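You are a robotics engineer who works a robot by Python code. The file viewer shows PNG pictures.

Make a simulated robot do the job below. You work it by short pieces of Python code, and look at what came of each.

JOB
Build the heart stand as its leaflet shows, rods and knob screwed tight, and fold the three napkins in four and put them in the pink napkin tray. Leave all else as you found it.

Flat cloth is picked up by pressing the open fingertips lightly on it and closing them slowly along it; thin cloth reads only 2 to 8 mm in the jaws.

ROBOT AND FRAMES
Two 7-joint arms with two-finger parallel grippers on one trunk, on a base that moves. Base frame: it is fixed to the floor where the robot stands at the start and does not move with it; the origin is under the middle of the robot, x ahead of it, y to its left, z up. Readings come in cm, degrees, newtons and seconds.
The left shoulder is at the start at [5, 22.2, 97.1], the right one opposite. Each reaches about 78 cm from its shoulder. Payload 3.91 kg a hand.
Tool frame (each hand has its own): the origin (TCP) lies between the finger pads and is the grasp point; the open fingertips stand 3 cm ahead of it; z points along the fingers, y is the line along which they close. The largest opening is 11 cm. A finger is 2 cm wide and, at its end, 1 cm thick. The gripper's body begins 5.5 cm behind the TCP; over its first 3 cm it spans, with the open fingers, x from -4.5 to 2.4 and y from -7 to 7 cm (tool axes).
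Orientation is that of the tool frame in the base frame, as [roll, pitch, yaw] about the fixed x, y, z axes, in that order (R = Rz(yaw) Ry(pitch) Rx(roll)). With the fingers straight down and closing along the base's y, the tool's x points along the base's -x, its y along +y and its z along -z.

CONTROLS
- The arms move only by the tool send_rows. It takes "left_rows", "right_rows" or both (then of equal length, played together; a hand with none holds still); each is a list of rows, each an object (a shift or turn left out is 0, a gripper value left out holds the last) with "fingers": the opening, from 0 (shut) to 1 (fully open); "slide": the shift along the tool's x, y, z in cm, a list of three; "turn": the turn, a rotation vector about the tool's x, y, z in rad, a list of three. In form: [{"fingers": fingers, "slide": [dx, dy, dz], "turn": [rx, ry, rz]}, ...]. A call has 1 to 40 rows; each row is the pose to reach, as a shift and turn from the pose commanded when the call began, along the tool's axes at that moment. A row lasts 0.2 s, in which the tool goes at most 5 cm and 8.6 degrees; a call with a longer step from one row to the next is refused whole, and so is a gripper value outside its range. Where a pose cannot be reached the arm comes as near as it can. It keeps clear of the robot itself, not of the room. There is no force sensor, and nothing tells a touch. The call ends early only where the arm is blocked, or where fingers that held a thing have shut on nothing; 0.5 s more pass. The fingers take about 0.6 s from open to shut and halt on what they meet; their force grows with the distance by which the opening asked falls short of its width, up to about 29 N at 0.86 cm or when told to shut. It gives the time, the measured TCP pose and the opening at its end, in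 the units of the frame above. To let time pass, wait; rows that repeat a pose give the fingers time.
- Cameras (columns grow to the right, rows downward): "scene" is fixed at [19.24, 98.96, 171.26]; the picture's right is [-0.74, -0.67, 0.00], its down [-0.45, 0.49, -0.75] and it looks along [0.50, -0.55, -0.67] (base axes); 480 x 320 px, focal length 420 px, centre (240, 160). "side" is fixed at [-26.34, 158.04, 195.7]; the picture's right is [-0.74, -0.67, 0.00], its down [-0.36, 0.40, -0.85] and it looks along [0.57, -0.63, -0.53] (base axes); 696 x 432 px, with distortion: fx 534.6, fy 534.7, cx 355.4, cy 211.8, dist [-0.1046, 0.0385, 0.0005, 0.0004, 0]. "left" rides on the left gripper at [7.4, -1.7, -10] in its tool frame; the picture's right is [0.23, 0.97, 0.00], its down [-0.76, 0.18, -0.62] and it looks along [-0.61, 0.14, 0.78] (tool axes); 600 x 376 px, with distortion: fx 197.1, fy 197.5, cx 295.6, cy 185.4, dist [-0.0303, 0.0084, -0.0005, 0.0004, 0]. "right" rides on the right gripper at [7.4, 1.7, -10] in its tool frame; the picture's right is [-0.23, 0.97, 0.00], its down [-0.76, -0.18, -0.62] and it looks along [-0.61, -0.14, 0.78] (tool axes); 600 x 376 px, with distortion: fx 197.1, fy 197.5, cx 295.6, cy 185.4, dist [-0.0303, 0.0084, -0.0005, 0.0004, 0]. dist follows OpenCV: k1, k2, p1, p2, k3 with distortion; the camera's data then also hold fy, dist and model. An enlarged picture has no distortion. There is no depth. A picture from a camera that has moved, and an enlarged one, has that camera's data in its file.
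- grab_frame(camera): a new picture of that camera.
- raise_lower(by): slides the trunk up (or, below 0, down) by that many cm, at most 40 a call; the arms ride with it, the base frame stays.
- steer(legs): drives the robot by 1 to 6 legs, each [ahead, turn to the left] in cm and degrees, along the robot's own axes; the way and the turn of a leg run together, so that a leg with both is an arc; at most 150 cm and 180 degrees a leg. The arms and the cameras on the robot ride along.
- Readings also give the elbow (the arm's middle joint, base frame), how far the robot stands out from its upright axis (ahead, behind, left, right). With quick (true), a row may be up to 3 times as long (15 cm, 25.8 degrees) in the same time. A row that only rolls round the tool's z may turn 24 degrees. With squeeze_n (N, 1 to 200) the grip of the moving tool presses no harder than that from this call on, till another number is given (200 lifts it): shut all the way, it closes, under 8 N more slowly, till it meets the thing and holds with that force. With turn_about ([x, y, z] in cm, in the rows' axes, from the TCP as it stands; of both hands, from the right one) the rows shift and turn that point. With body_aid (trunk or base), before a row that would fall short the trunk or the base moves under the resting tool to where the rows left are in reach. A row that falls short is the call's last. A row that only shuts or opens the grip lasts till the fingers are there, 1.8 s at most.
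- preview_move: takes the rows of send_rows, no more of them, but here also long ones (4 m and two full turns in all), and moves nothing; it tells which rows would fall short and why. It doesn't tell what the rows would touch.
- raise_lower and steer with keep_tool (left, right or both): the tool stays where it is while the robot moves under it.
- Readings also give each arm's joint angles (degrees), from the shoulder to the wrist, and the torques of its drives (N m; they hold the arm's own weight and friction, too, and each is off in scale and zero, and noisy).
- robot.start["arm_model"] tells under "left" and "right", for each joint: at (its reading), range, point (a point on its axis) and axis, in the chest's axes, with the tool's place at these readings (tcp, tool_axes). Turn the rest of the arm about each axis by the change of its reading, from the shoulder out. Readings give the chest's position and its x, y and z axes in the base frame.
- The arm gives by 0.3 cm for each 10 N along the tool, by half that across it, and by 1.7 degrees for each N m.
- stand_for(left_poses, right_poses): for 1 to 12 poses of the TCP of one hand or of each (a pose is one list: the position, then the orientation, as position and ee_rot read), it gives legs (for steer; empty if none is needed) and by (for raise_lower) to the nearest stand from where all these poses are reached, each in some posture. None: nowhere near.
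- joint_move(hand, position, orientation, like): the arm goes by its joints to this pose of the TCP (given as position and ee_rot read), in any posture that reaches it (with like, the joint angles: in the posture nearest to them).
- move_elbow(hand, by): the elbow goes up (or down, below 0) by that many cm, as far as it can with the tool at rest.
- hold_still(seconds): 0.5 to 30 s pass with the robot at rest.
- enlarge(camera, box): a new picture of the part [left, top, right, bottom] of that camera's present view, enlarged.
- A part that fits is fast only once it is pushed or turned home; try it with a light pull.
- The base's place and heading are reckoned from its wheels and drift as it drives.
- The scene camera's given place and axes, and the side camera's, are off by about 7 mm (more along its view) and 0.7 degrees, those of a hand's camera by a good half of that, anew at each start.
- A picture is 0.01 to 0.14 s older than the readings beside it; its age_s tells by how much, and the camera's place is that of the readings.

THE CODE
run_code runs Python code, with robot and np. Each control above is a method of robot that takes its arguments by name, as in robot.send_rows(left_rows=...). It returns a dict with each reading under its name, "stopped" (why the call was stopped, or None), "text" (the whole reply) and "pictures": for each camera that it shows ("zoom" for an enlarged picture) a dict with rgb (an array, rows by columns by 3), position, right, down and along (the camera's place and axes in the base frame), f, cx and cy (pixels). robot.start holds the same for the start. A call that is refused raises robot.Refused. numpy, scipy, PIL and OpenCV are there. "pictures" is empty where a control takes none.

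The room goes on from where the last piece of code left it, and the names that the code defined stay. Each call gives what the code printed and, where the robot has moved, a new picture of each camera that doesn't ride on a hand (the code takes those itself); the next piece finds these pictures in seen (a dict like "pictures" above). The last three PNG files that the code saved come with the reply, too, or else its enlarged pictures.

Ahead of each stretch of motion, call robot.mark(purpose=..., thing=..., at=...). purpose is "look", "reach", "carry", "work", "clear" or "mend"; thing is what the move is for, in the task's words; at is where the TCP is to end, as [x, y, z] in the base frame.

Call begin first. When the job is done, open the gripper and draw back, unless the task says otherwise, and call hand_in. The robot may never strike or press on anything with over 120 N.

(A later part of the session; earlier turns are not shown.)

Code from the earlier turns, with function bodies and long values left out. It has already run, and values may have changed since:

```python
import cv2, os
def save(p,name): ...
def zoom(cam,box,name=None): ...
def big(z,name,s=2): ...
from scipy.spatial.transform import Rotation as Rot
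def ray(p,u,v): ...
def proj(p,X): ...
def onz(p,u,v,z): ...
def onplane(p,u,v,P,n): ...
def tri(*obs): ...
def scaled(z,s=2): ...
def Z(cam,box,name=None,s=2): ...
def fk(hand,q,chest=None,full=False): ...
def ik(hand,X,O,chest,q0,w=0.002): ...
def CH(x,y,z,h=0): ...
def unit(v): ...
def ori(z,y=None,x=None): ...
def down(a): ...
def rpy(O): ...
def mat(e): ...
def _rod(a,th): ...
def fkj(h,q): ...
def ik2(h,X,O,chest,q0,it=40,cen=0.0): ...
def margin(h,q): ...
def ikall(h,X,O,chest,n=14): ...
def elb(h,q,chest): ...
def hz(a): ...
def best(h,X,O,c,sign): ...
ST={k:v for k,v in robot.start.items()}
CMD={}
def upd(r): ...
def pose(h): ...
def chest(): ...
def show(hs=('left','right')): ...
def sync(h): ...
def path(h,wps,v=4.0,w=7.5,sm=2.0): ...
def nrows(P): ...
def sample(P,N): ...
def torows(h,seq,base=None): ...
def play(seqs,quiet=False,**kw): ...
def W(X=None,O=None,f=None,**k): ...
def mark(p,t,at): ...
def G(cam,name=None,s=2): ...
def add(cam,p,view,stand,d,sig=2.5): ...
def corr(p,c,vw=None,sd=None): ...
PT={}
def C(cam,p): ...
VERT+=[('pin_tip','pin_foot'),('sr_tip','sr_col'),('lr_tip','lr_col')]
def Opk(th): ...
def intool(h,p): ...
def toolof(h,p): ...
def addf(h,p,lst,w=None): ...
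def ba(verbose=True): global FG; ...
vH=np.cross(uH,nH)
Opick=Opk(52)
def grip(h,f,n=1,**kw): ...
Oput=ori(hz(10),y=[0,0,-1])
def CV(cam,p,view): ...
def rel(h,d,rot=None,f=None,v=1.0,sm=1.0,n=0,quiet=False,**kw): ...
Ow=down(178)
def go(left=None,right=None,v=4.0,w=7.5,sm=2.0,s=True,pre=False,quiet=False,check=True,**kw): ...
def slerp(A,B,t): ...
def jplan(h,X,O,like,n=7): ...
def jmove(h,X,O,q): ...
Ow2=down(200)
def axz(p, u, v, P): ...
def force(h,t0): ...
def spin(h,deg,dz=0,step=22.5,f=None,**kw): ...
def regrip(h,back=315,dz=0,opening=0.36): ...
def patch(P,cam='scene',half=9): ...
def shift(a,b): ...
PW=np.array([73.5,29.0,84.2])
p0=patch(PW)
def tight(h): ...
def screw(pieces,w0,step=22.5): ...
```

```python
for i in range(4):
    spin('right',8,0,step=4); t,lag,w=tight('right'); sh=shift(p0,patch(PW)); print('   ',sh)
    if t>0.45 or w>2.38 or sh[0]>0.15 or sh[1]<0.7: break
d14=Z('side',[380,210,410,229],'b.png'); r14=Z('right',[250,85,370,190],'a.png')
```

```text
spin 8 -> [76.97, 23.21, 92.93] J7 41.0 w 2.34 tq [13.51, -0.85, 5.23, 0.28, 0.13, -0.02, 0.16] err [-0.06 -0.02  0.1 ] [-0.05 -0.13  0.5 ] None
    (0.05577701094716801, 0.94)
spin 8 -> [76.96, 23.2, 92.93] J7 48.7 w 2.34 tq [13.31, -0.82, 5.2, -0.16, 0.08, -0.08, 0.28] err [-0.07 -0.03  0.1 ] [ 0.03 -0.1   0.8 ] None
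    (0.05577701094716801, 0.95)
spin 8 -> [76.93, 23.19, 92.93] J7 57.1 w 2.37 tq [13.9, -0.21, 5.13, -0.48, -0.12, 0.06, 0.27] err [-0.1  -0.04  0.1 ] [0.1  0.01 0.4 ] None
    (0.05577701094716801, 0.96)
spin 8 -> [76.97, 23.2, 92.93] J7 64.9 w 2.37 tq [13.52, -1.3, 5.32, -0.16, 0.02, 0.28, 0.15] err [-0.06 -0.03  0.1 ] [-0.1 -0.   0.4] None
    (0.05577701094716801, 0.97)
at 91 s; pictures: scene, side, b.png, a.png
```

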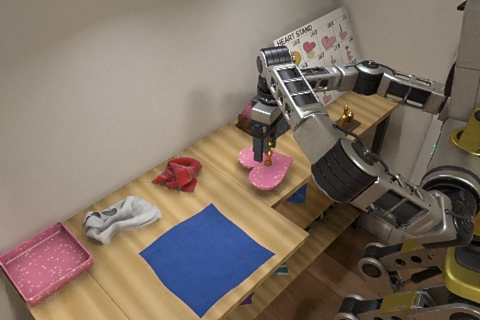

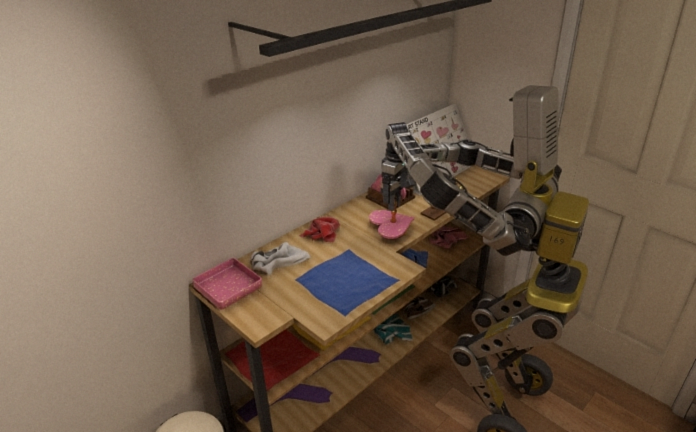

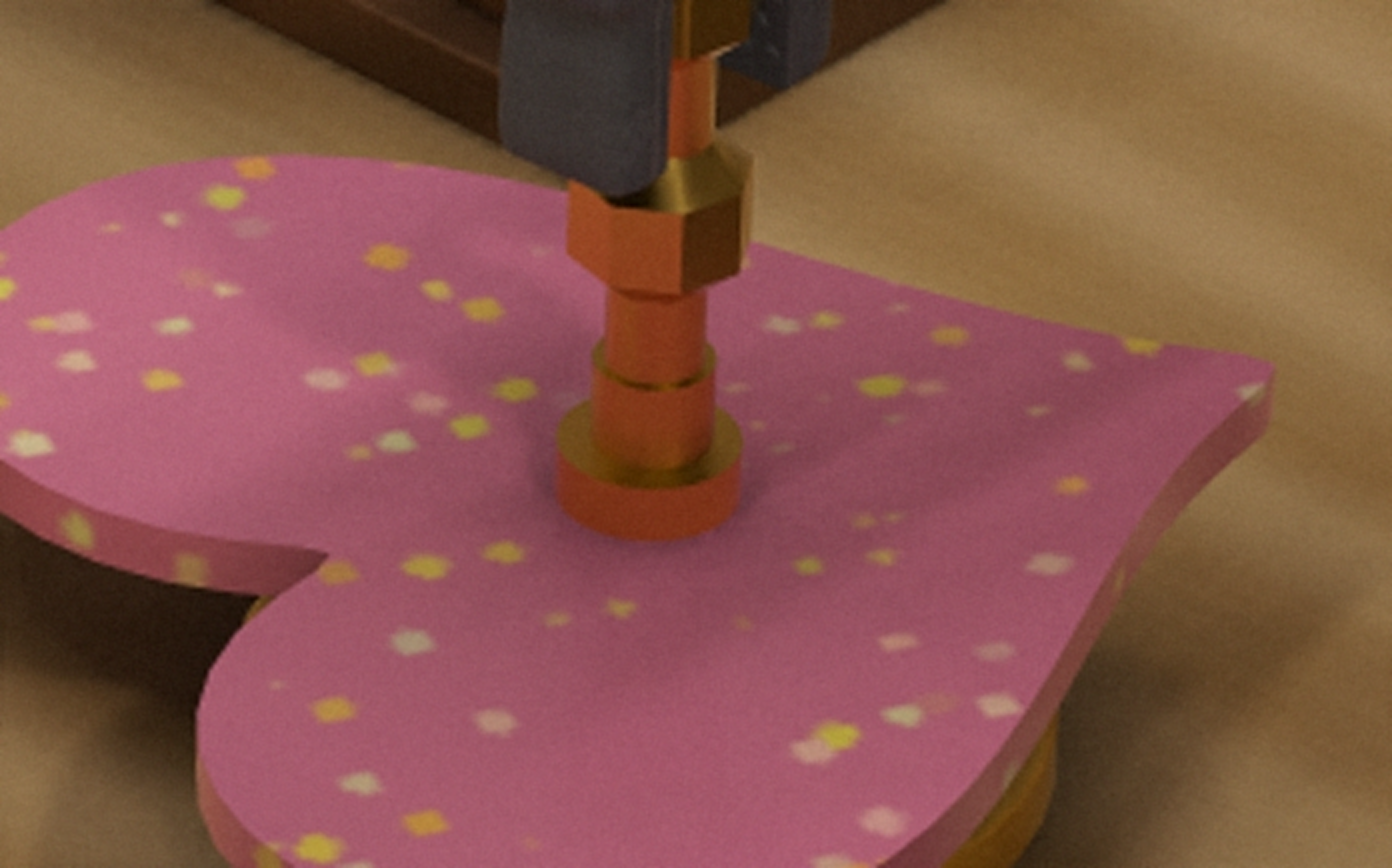

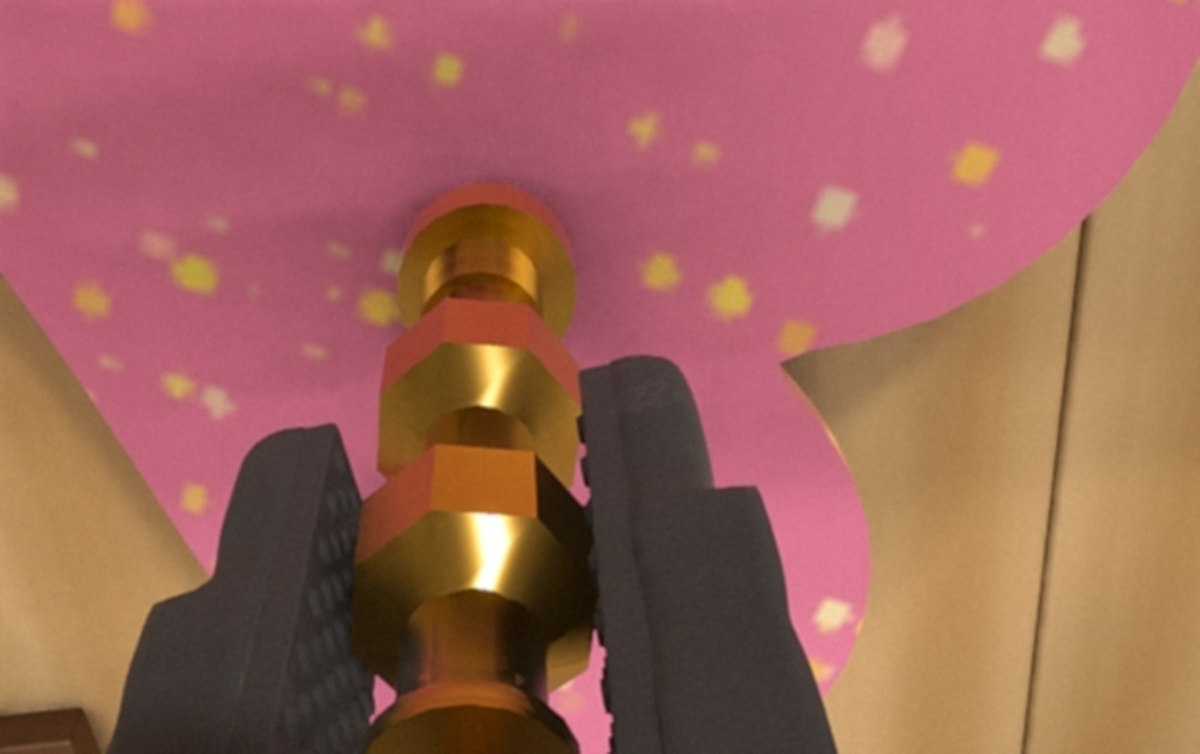

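```python
grip('right',0.38)
X,O=pose('right'); az=np.degrees(np.arctan2(O[1,0],O[0,0])); print(az)
hM=(PT['tM']+PT['tM2'])/2-7.55*vH; hM[0]=PT['hM'][0]-0.02; print(hM,PT['hM'])
Xg=hM-5.7*Opick[:,2]
wpr=[W(X+[0,0,9.5],v=3),W([78,13,103],ori([0.3,0,-1],x=hz(-90)),f=0.3),W(Xg-9*Opick[:,2],Opick),W(Xg-4*Opick[:,2],v=3),W(Xg,v=2)]
Xl,Ol=pose('left')
wpl=[W([48.5,45,94],Ol)]
mark('reach','middle heart',Xg)
go(right=wpr,left=wpl)
r15=Z('right',[170,50,370,175],'a.png'); s15=Z('scene',[235,120,305,180],'b.png'); d15=Z('side',[370,190,420,235],'c.png')
```

```text
right w 4.14 [76.98, 23.22, 92.93] None
-179.9
[93.34  5.08 87.65] [93.36  5.51 87.64]
left [48.51, 45.01, 93.98] [-179.7, 0.0, -168.1] w 11.01 q [139.5, 79.5, -124.2, 132.4, -73.9, 95.1, -129.1] tq [6.71, -5.38, 3.8, -2.98, 0.03, 0.04, -0.07] elb [25.0, 61.6, 109.7]
right [88.9, 5.31, 91.17] [178.5, -51.7, -1.7] w 3.24 q [102.8, 31.6, -111.6, 94.4, 45.7, -69.0, -87.9] tq [12.55, -1.5, 6.04, -0.97, -0.66, -0.02, -0.09] elb [63.3, -19.6, 110.2]
t 98.9 stopped None base [25.3, 9.24, 12.3] chest [25.55, 9.37, 105.09]
left err [ 0.01  0.01 -0.02] [-0.  0.  0.]
right err [ 0.04 -0.03  0.01] [ 0.11  0.29 -0.31]
at 99 s; pictures: scene, side, a.png, b.png, c.png
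```

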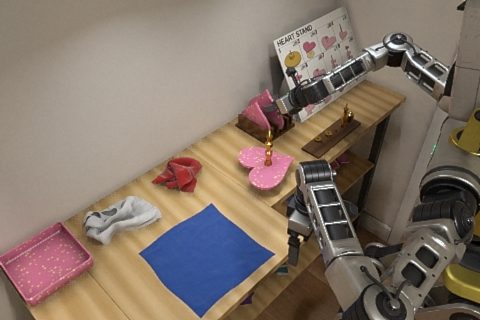

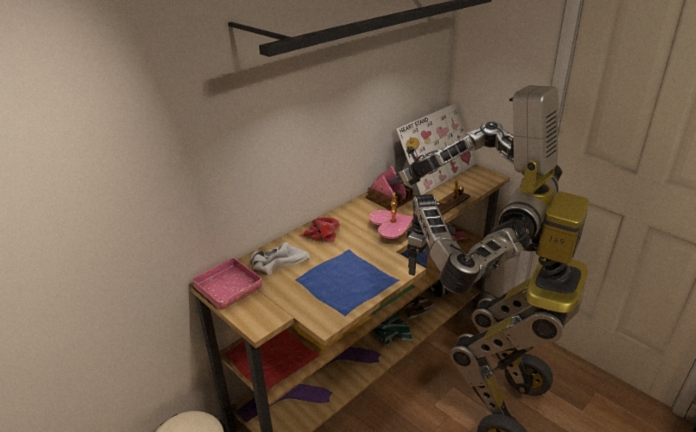

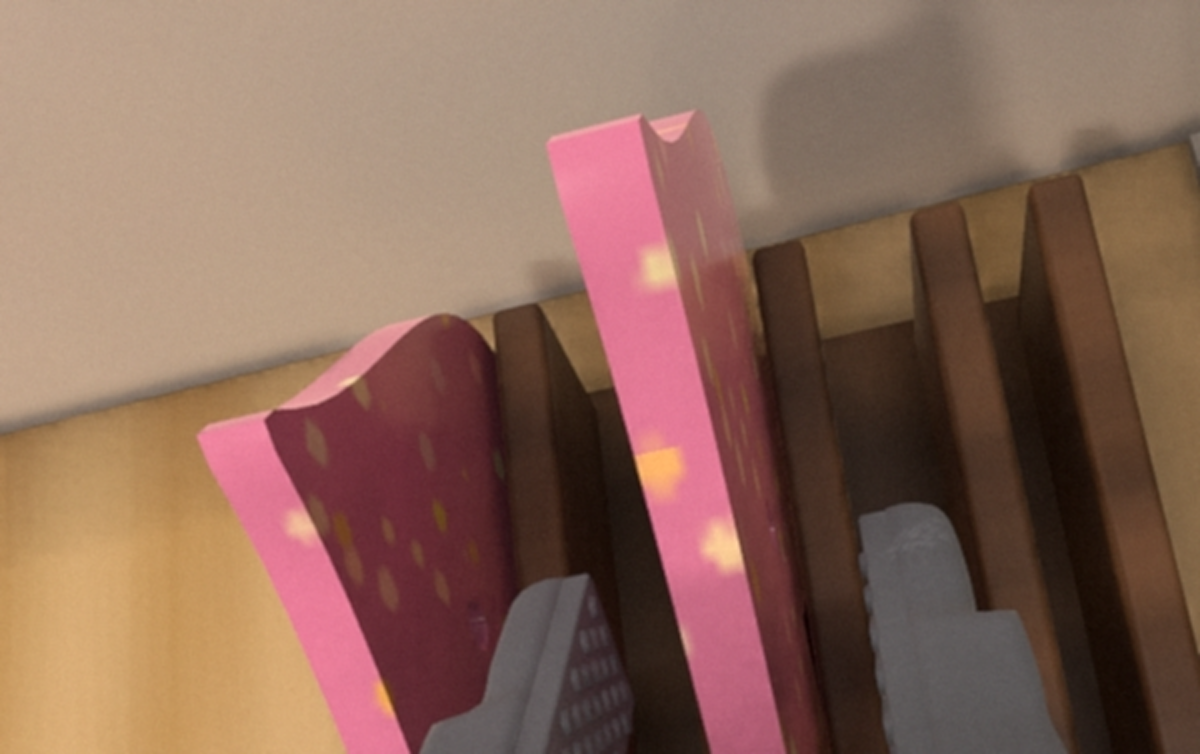

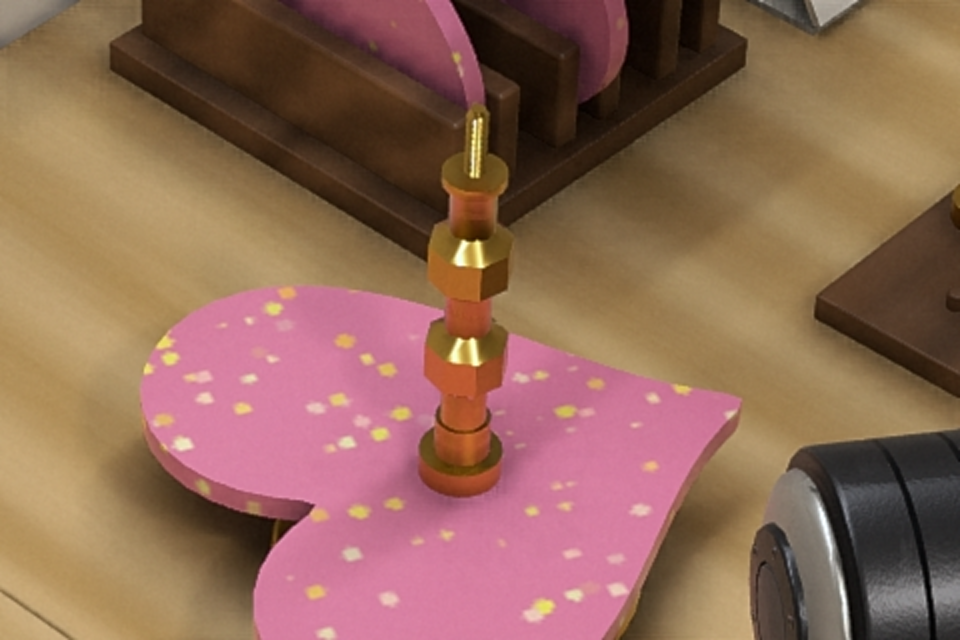

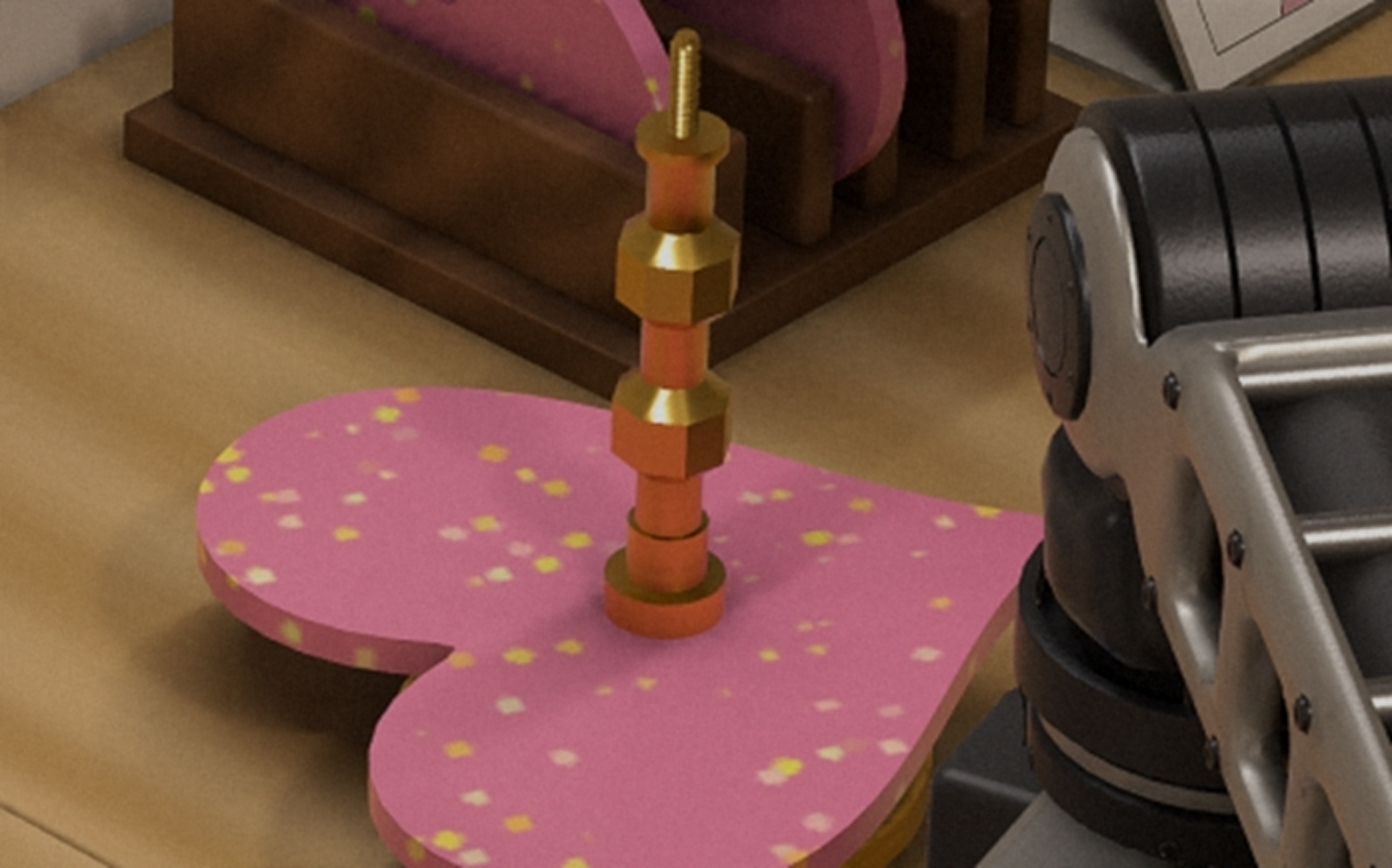

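```python
add('scene',s15,'s',1,{'P2_tip':(478,109,3),'P2_col':(475,173)},sig=2); add('side',d15,'d',1,{'P2_tip':(685,34,3),'P2_col':(682,134)},sig=2)
VERT+=[('P2_tip','P2_col')]
print(onz(C('scene',s15),475,173,95.22),onz(C('side',d15),682,134,95.22),onz(C('scene',s15),478,109,97.35))
grip('right',0)
X,O=pose('right'); hT=O.T@(hM-X); print('hole in tool',hT)
P2=np.array([76.92,23.15,97.35])
Xh=P2+[0,0,0.4+1.0]-Oput@hT
wp=[W(X+6.5*vH,v=2),W(X+[-10,0.5,11],slerp(O,Oput,0.2)),W(Xh+[-0.5,-6,5],Oput),W(Xh+[0,0,3]),W(Xh,v=1.5)]
mark('carry','middle heart',Xh-[0,0,3.1])
go(right=wp,w=6.5)
r16=Z('right',[270,100,370,163],'a.png'); s16=Z('scene',[235,108,305,155],'b.png'); d16=Z('side',[370,180,420,211],'c.png')
```

```text
[76.8  23.4  95.22] [76.76 23.48 95.22] [76.85 23.35 97.35]
right w 0.78 [88.89, 5.35, 91.18] None
hole in tool [-0.04 -0.    5.69]
right [71.23, 22.07, 98.68] [-89.9, 0.0, -79.9] w 0.78 q [87.2, 7.7, -100.5, 113.8, -4.1, -108.8, 9.2] tq [10.72, -0.75, 6.57, 0.4, -1.19, -0.1, -0.09] elb [64.6, -7.1, 103.3]
t 104.8 stopped None base [25.3, 9.24, 12.3] chest [25.56, 9.38, 105.13]
right err [-0.1  -0.05 -0.07] [ 0.02 -0.1   0.1 ]
at 105 s; pictures: scene, side, a.png, b.png, c.png
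```

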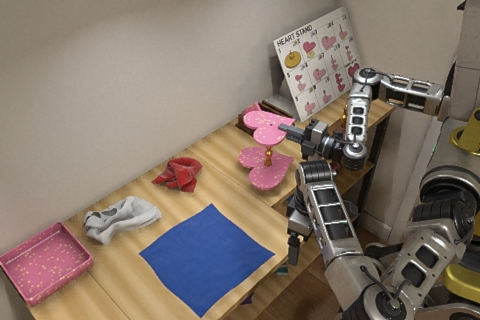

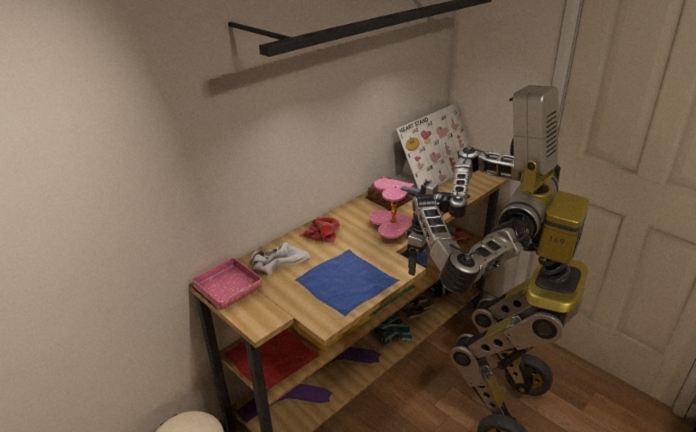

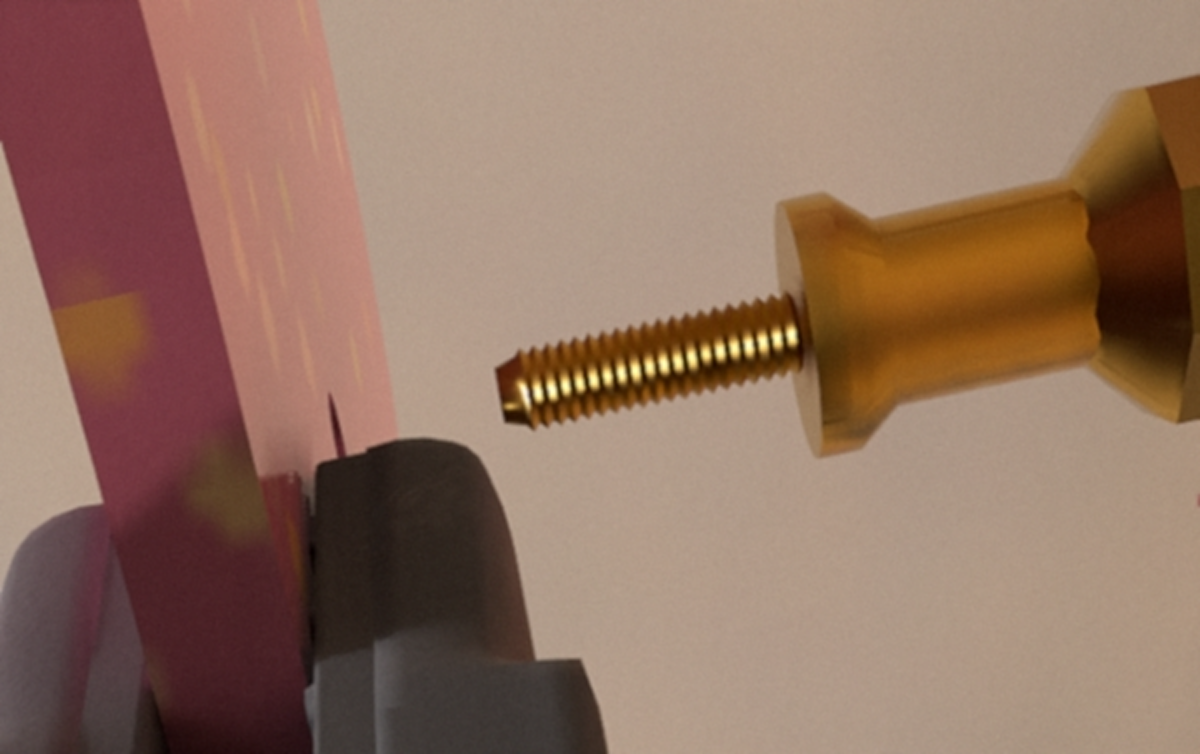

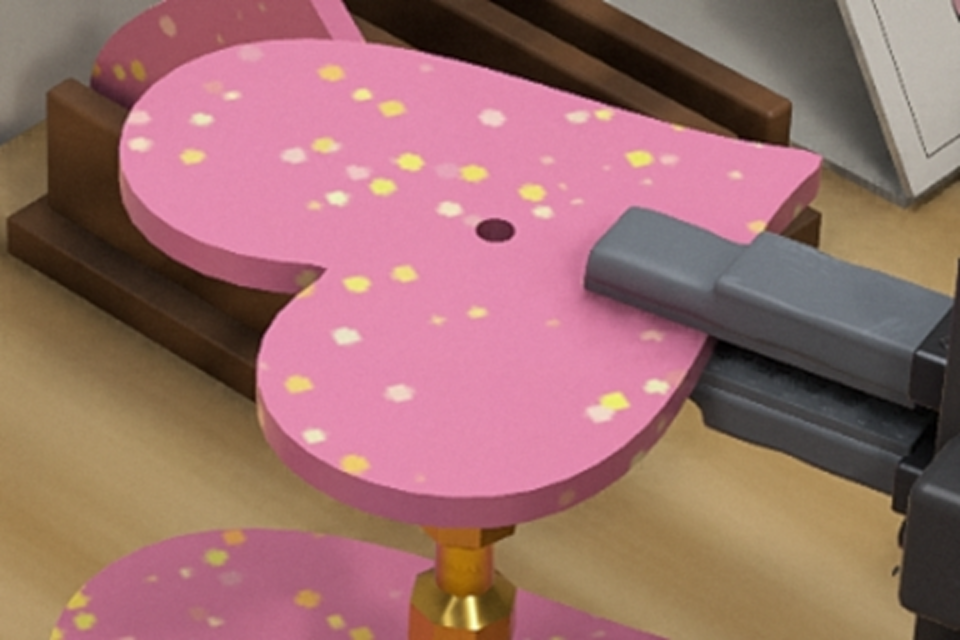

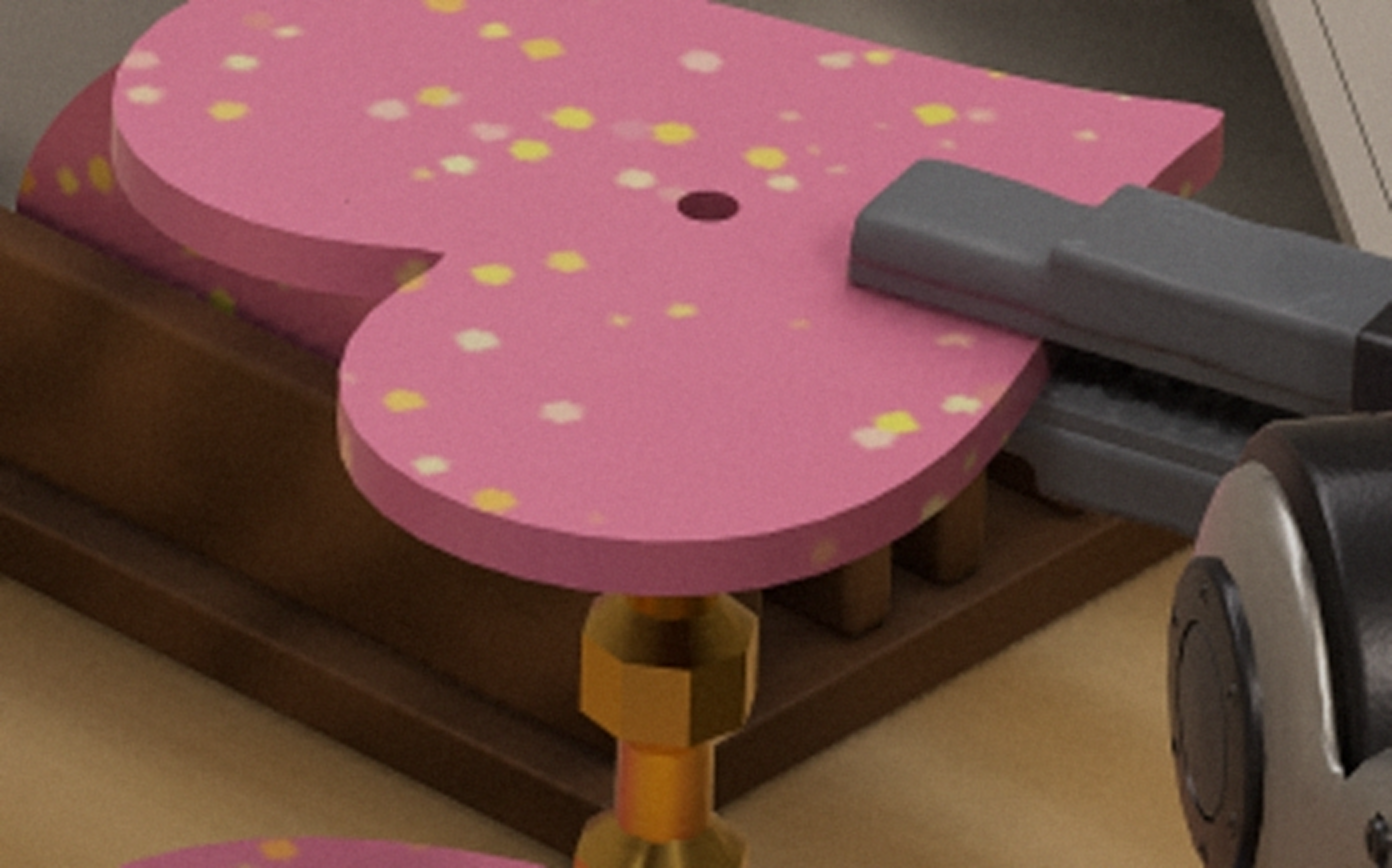

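```python
def raised(q,dz):
    q=dict(q); q['position']=q['position']+[0,0,dz]; return q
qr=C('right',r16)
Pt,e=tri((C('scene',s15),478,109),(C('side',d15),685,34),(qr,500,396)); print('tip',Pt,e)
Pc,e=tri((C('scene',s15),475,173),(C('side',d15),682,134),(qr,799,329)); print('collar',Pc,e)
H,e=tri((C('scene',s16),495,230),(C('side',d16),708,206),(raised(qr,0.8),338,441)); print('hole',H,e)
X,O=pose('right'); print('tool',O.T@(H-X))
def azi(v): return np.degrees(np.arctan2(v[1],v[0]))%360
def heartdir(q,tip,notch,z): return azi(onz(q,*tip,z)-onz(q,*notch,z))
print('dir M',heartdir(C('scene',s16),(821,158),(326,266),H[2]),'dir L',heartdir(C('scene',s15),(741,401),(314,503),84.22))
```

```text
tip [77.   23.18 97.2 ] [0.03 0.02 0.01]
collar [76.99 23.17 95.01] [0.03 0.02 0.05]
hole [76.7  23.07 99.18] [0.02 0.   0.02]
tool [-0.03 -0.49  5.56]
dir M 241.42458871008176 dir L 241.22337421885078
at 105 s; pictures: none, as the robot has not moved
```

```python
hT=O.T@(H-X); d=Pt-H; d[2]=-0.95
rel('right',d,v=0.6)
X,O=pose('right'); print(X+O@hT)
r17=Z('right',[270,100,370,163],'a.png'); s17=Z('scene',[235,108,305,155],'b.png')
print(proj(C('scene',s17),[Pt[0],Pt[1],(X+O@hT)[2]]))
```

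```text
right [71.54, 22.21, 97.69] [-89.9, -0.1, -79.9] w 0.78 q [86.1, 7.6, -101.5, 112.7, -5.2, -108.0, 9.9] tq [10.88, -1.9, 6.74, 0.7, -1.15, -0.2, 0.0] elb [64.5, -7.0, 102.7]
t 105.8 stopped None base [25.3, 9.24, 12.3] chest [25.56, 9.38, 105.13]
right err [-0.09 -0.02 -0.11] [-0.08 -0.12  0.1 ]
[77.01 23.21 98.19]
[478.85 263.61]
at 106 s; pictures: scene, side, a.png, b.png
```

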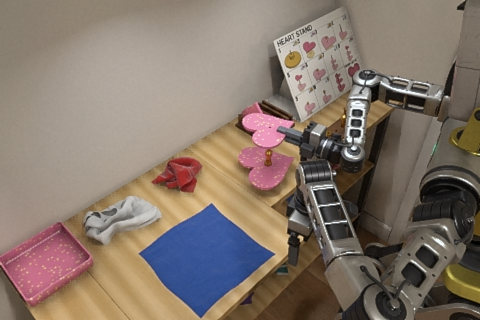

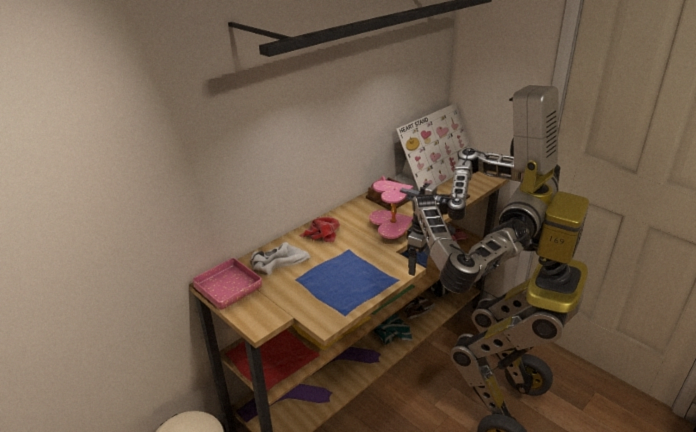

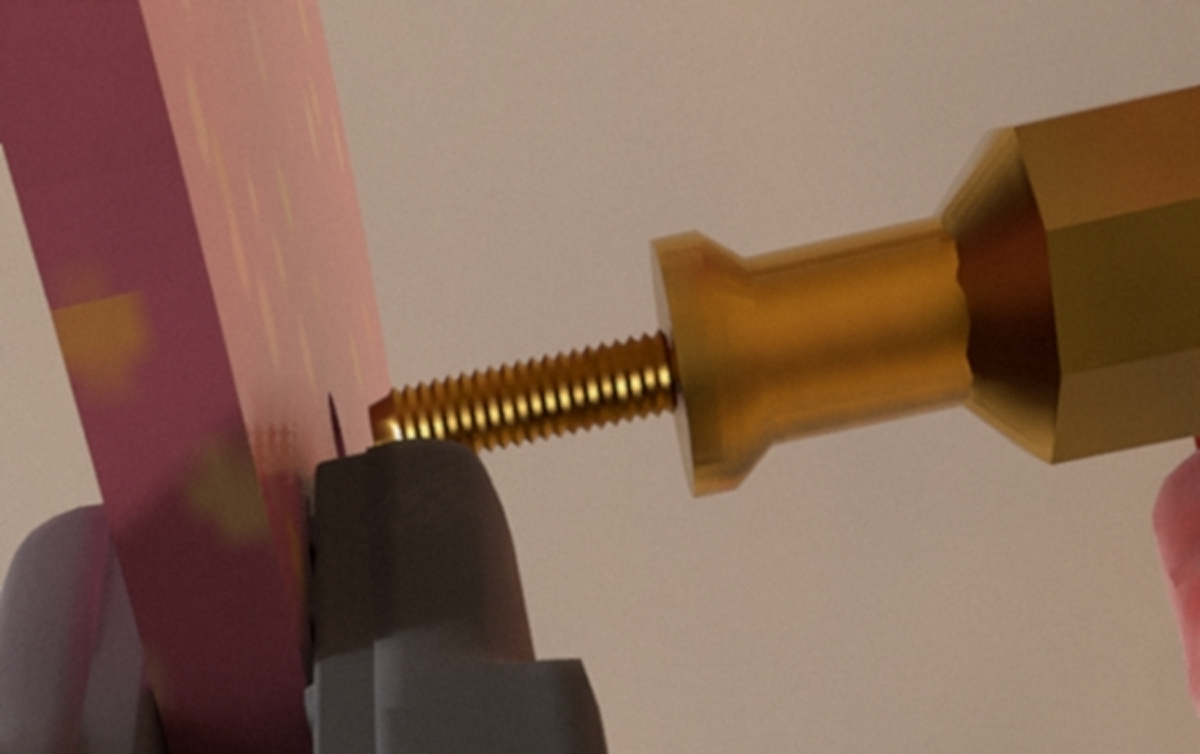

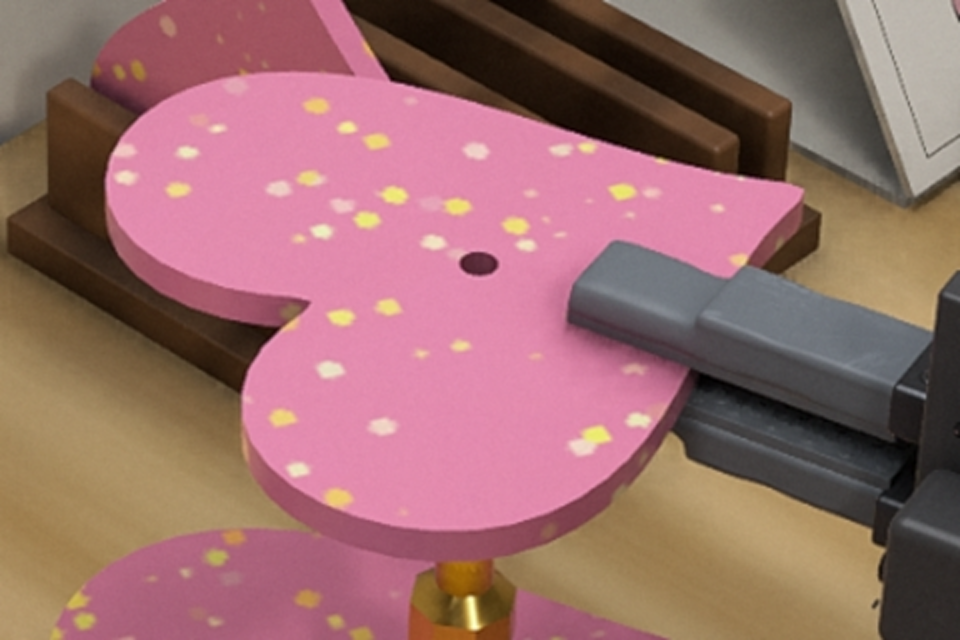

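```python
rel('right',[0,-0.01,-2.35],v=0.45)
r18=Z('right',[240,60,440,185],'a.png'); s18=Z('scene',[235,108,305,155],'b.png')
X,O=pose('right'); Xw=PT['w2'].copy(); Xw[2]=84.06
Oa=Rot.from_euler('z',15,degrees=True).as_matrix()@O
wp=[W(X-4.8*O[:,2]+[0,-0.5,0],Oa,v=2.2),W([68,8,97],ori([0.6,0.45,-0.6],x=hz(-90)),f=0.32),W(Xw+[0,0,8],Ow),W(Xw+[0,0,3],v=2)]
go(right=wp,pre=True,s=False)
```

```text
right [71.57, 22.15, 95.41] [-90.0, 0.0, -79.9] w 0.78 q [84.7, 7.2, -104.6, 111.5, -6.7, -107.7, 12.7] tq [10.74, -1.9, 6.25, 0.56, -1.16, -0.23, -0.07] elb [64.4, -6.9, 101.8]
t 107.6 stopped None base [25.3, 9.24, 12.3] chest [25.56, 9.38, 105.08]
right err [-0.06 -0.07 -0.04] [ 0.  -0.   0.1]
28 rows: every row is in reach
at 108 s; pictures: scene, side, a.png, b.png
```

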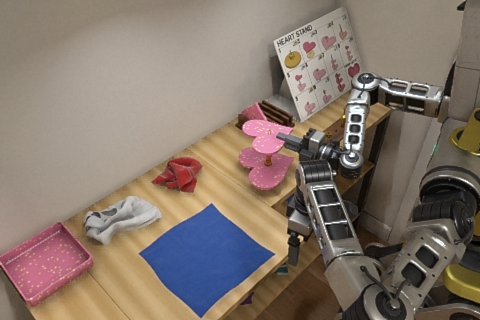

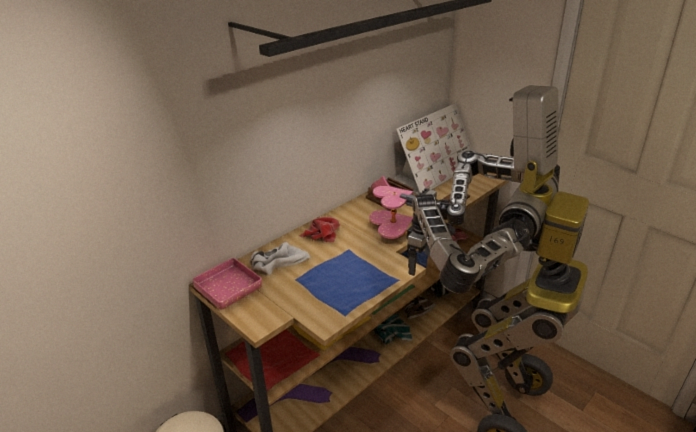

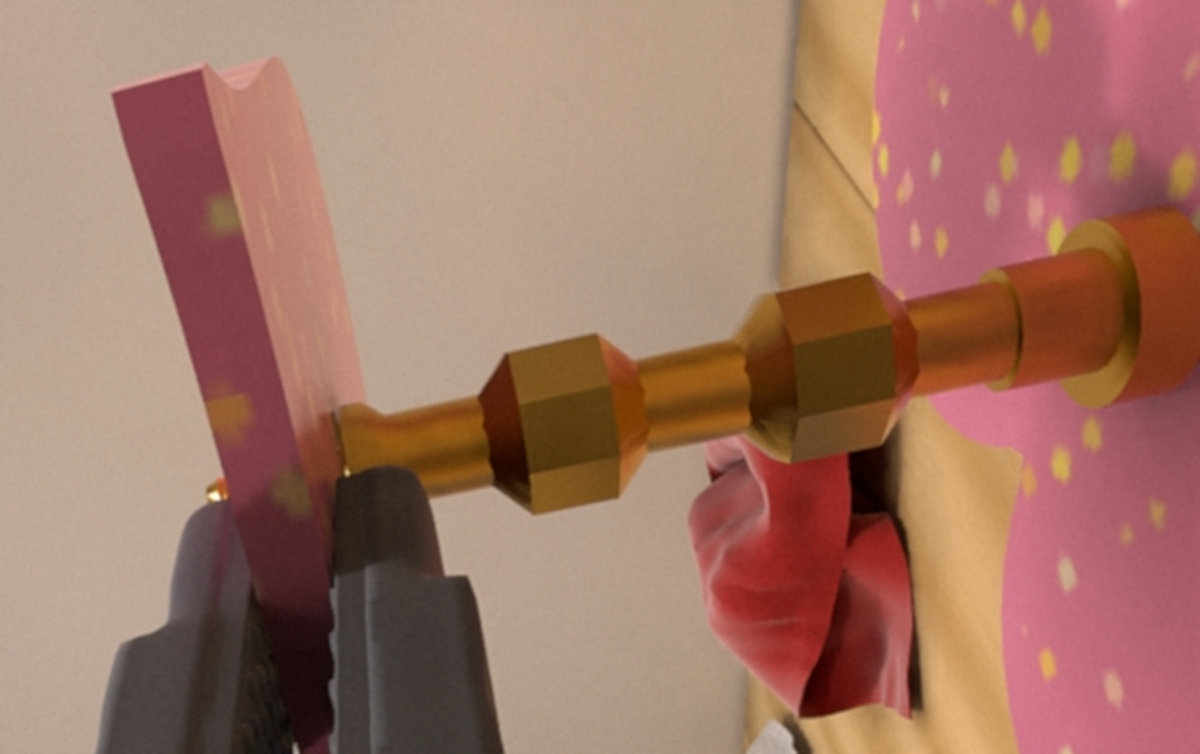

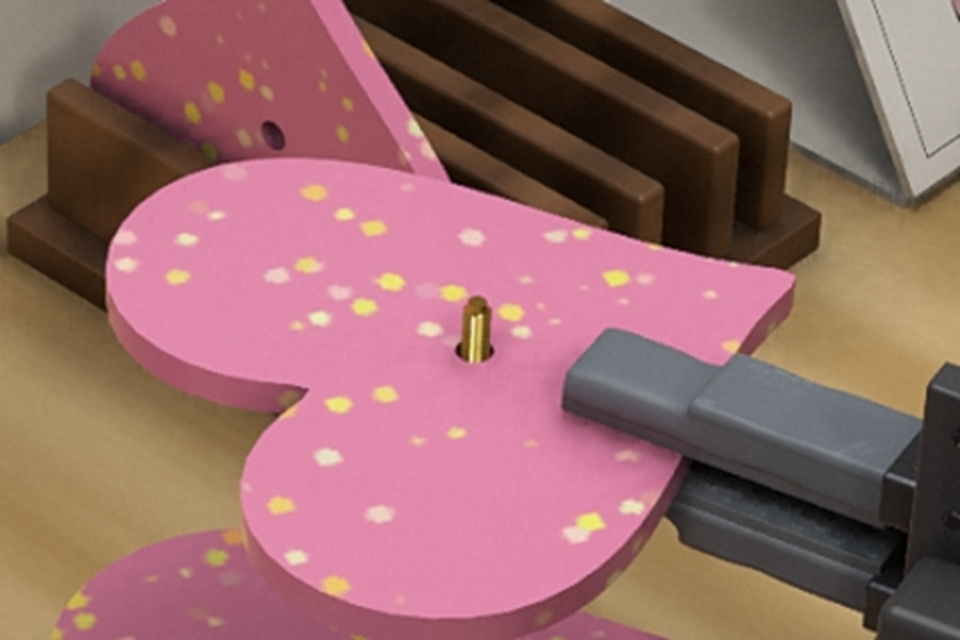

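```python
mark('clear','middle heart',X-4.8*O[:,2])
grip('right',2.0/11)
mark('reach','spacer',Xw)
go(right=wp,s=False)
r19=Z('right',[130,30,430,218],'a.png'); s19=Z('scene',[235,108,305,155],'b.png')
print(proj(C('right',r19),[PT['w2'],PT['w3']]))
```

```text
right w 1.98 [71.57, 22.16, 95.42] None
right [74.11, 0.15, 87.05] [180.0, 0.0, 178.2] w 3.36 q [83.3, 44.2, -79.4, 100.1, 86.3, -96.7, 69.1] tq [10.8, -1.42, 5.83, 0.96, 0.07, 0.02, 0.0] elb [61.2, -25.5, 102.8]
t 114.2 stopped None base [25.3, 9.24, 12.3] chest [25.55, 9.37, 105.1]
right err [-0.01 -0.08 -0.01] [ 0.  -0.   0.2]
[[657.93 437.93]
 [431.47 450.47]]
at 114 s; pictures: scene, side, a.png, b.png
```

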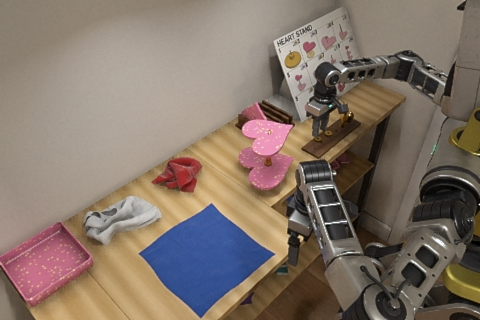

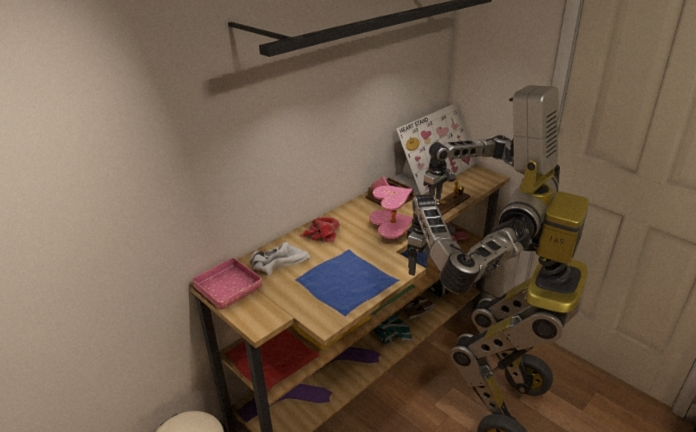

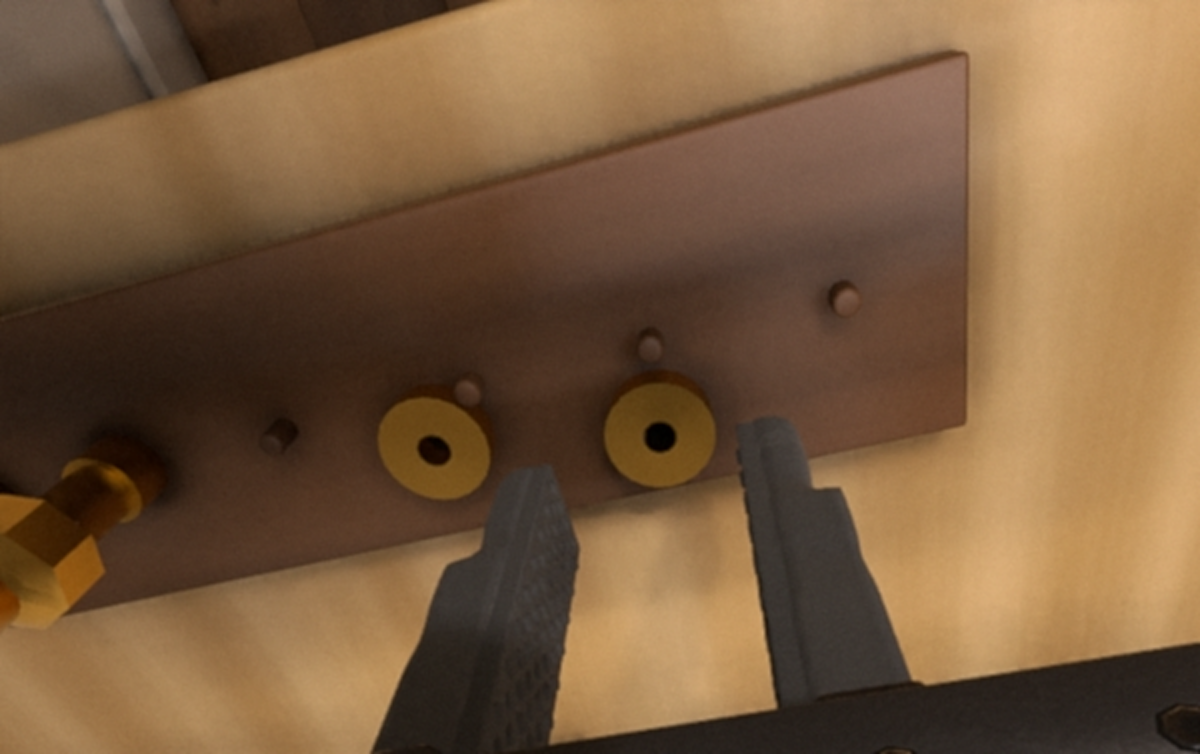

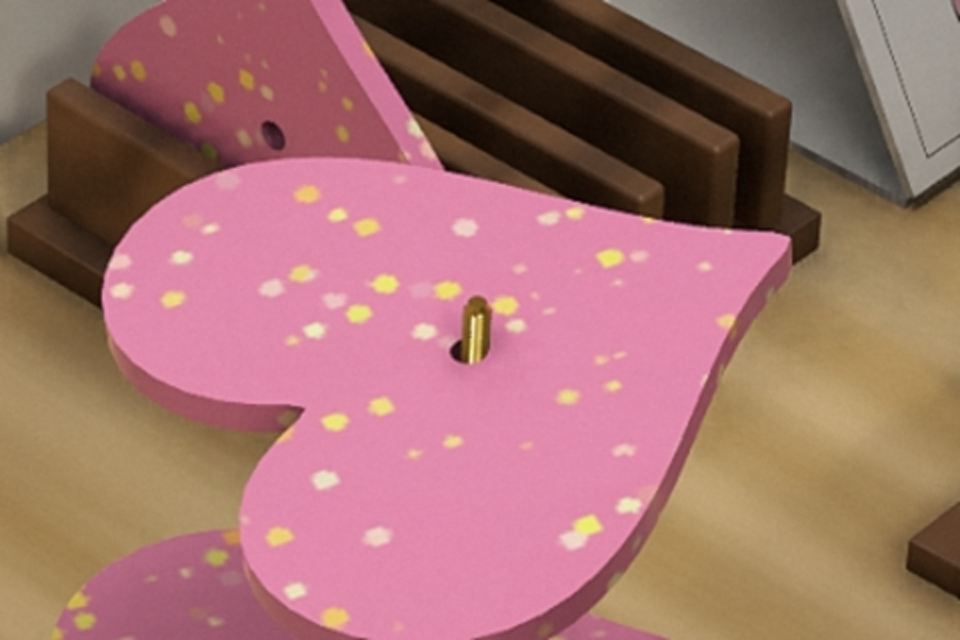

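```python
go(right=W(Xw,Ow),v=1.2,sm=1)
grip('right',0)
X,O=pose('right'); wT=O.T@(PT['w2']-X); print(wT)
Xh=Pt+[0,0,2.6+0.88]-Ow2@[wT[0],0,wT[2]]
mark('carry','spacer',Xh-[0,0,3.9])
go(right=[W(X+[0,0,3],v=2),W(X+[0.3,4,18]),W(Xh+[0,-2,1],Ow2),W(Xh,v=1.5)])
r20=Z('right',[250,85,370,175],'a.png'); s20=Z('scene',[235,100,305,147],'b.png')
```

```text
right [74.07, 0.21, 83.99] [-179.9, -0.1, 177.7] w 3.36 q [81.2, 44.3, -82.2, 100.0, 84.1, -92.7, 69.5] tq [11.01, 0.11, 6.29, 1.4, 0.13, -0.02, 0.04] elb [61.1, -25.5, 101.9]
t 115.4 stopped None base [25.3, 9.24, 12.3] chest [25.55, 9.37, 105.08]
right err [-0.05 -0.02 -0.07] [-0.1  0.1 -0.3]
right w 2.28 [74.06, 0.21, 84.0] None
[-0.07  0.02  2.17]
right [76.92, 23.15, 102.95] [179.7, 0.1, -159.8] w 2.28 q [107.3, -7.5, -84.0, 37.8, 98.1, -105.4, 39.2] tq [13.09, 0.4, 3.5, -0.06, 0.0, -0.02, 0.02] elb [61.1, 0.2, 113.9]
t 119.1 stopped None base [25.3, 9.24, 12.3] chest [25.56, 9.38, 105.04]
right err [-0.01 -0.01  0.1 ] [0.32 0.01 0.2 ]
at 119 s; pictures: scene, side, a.png, b.png
```

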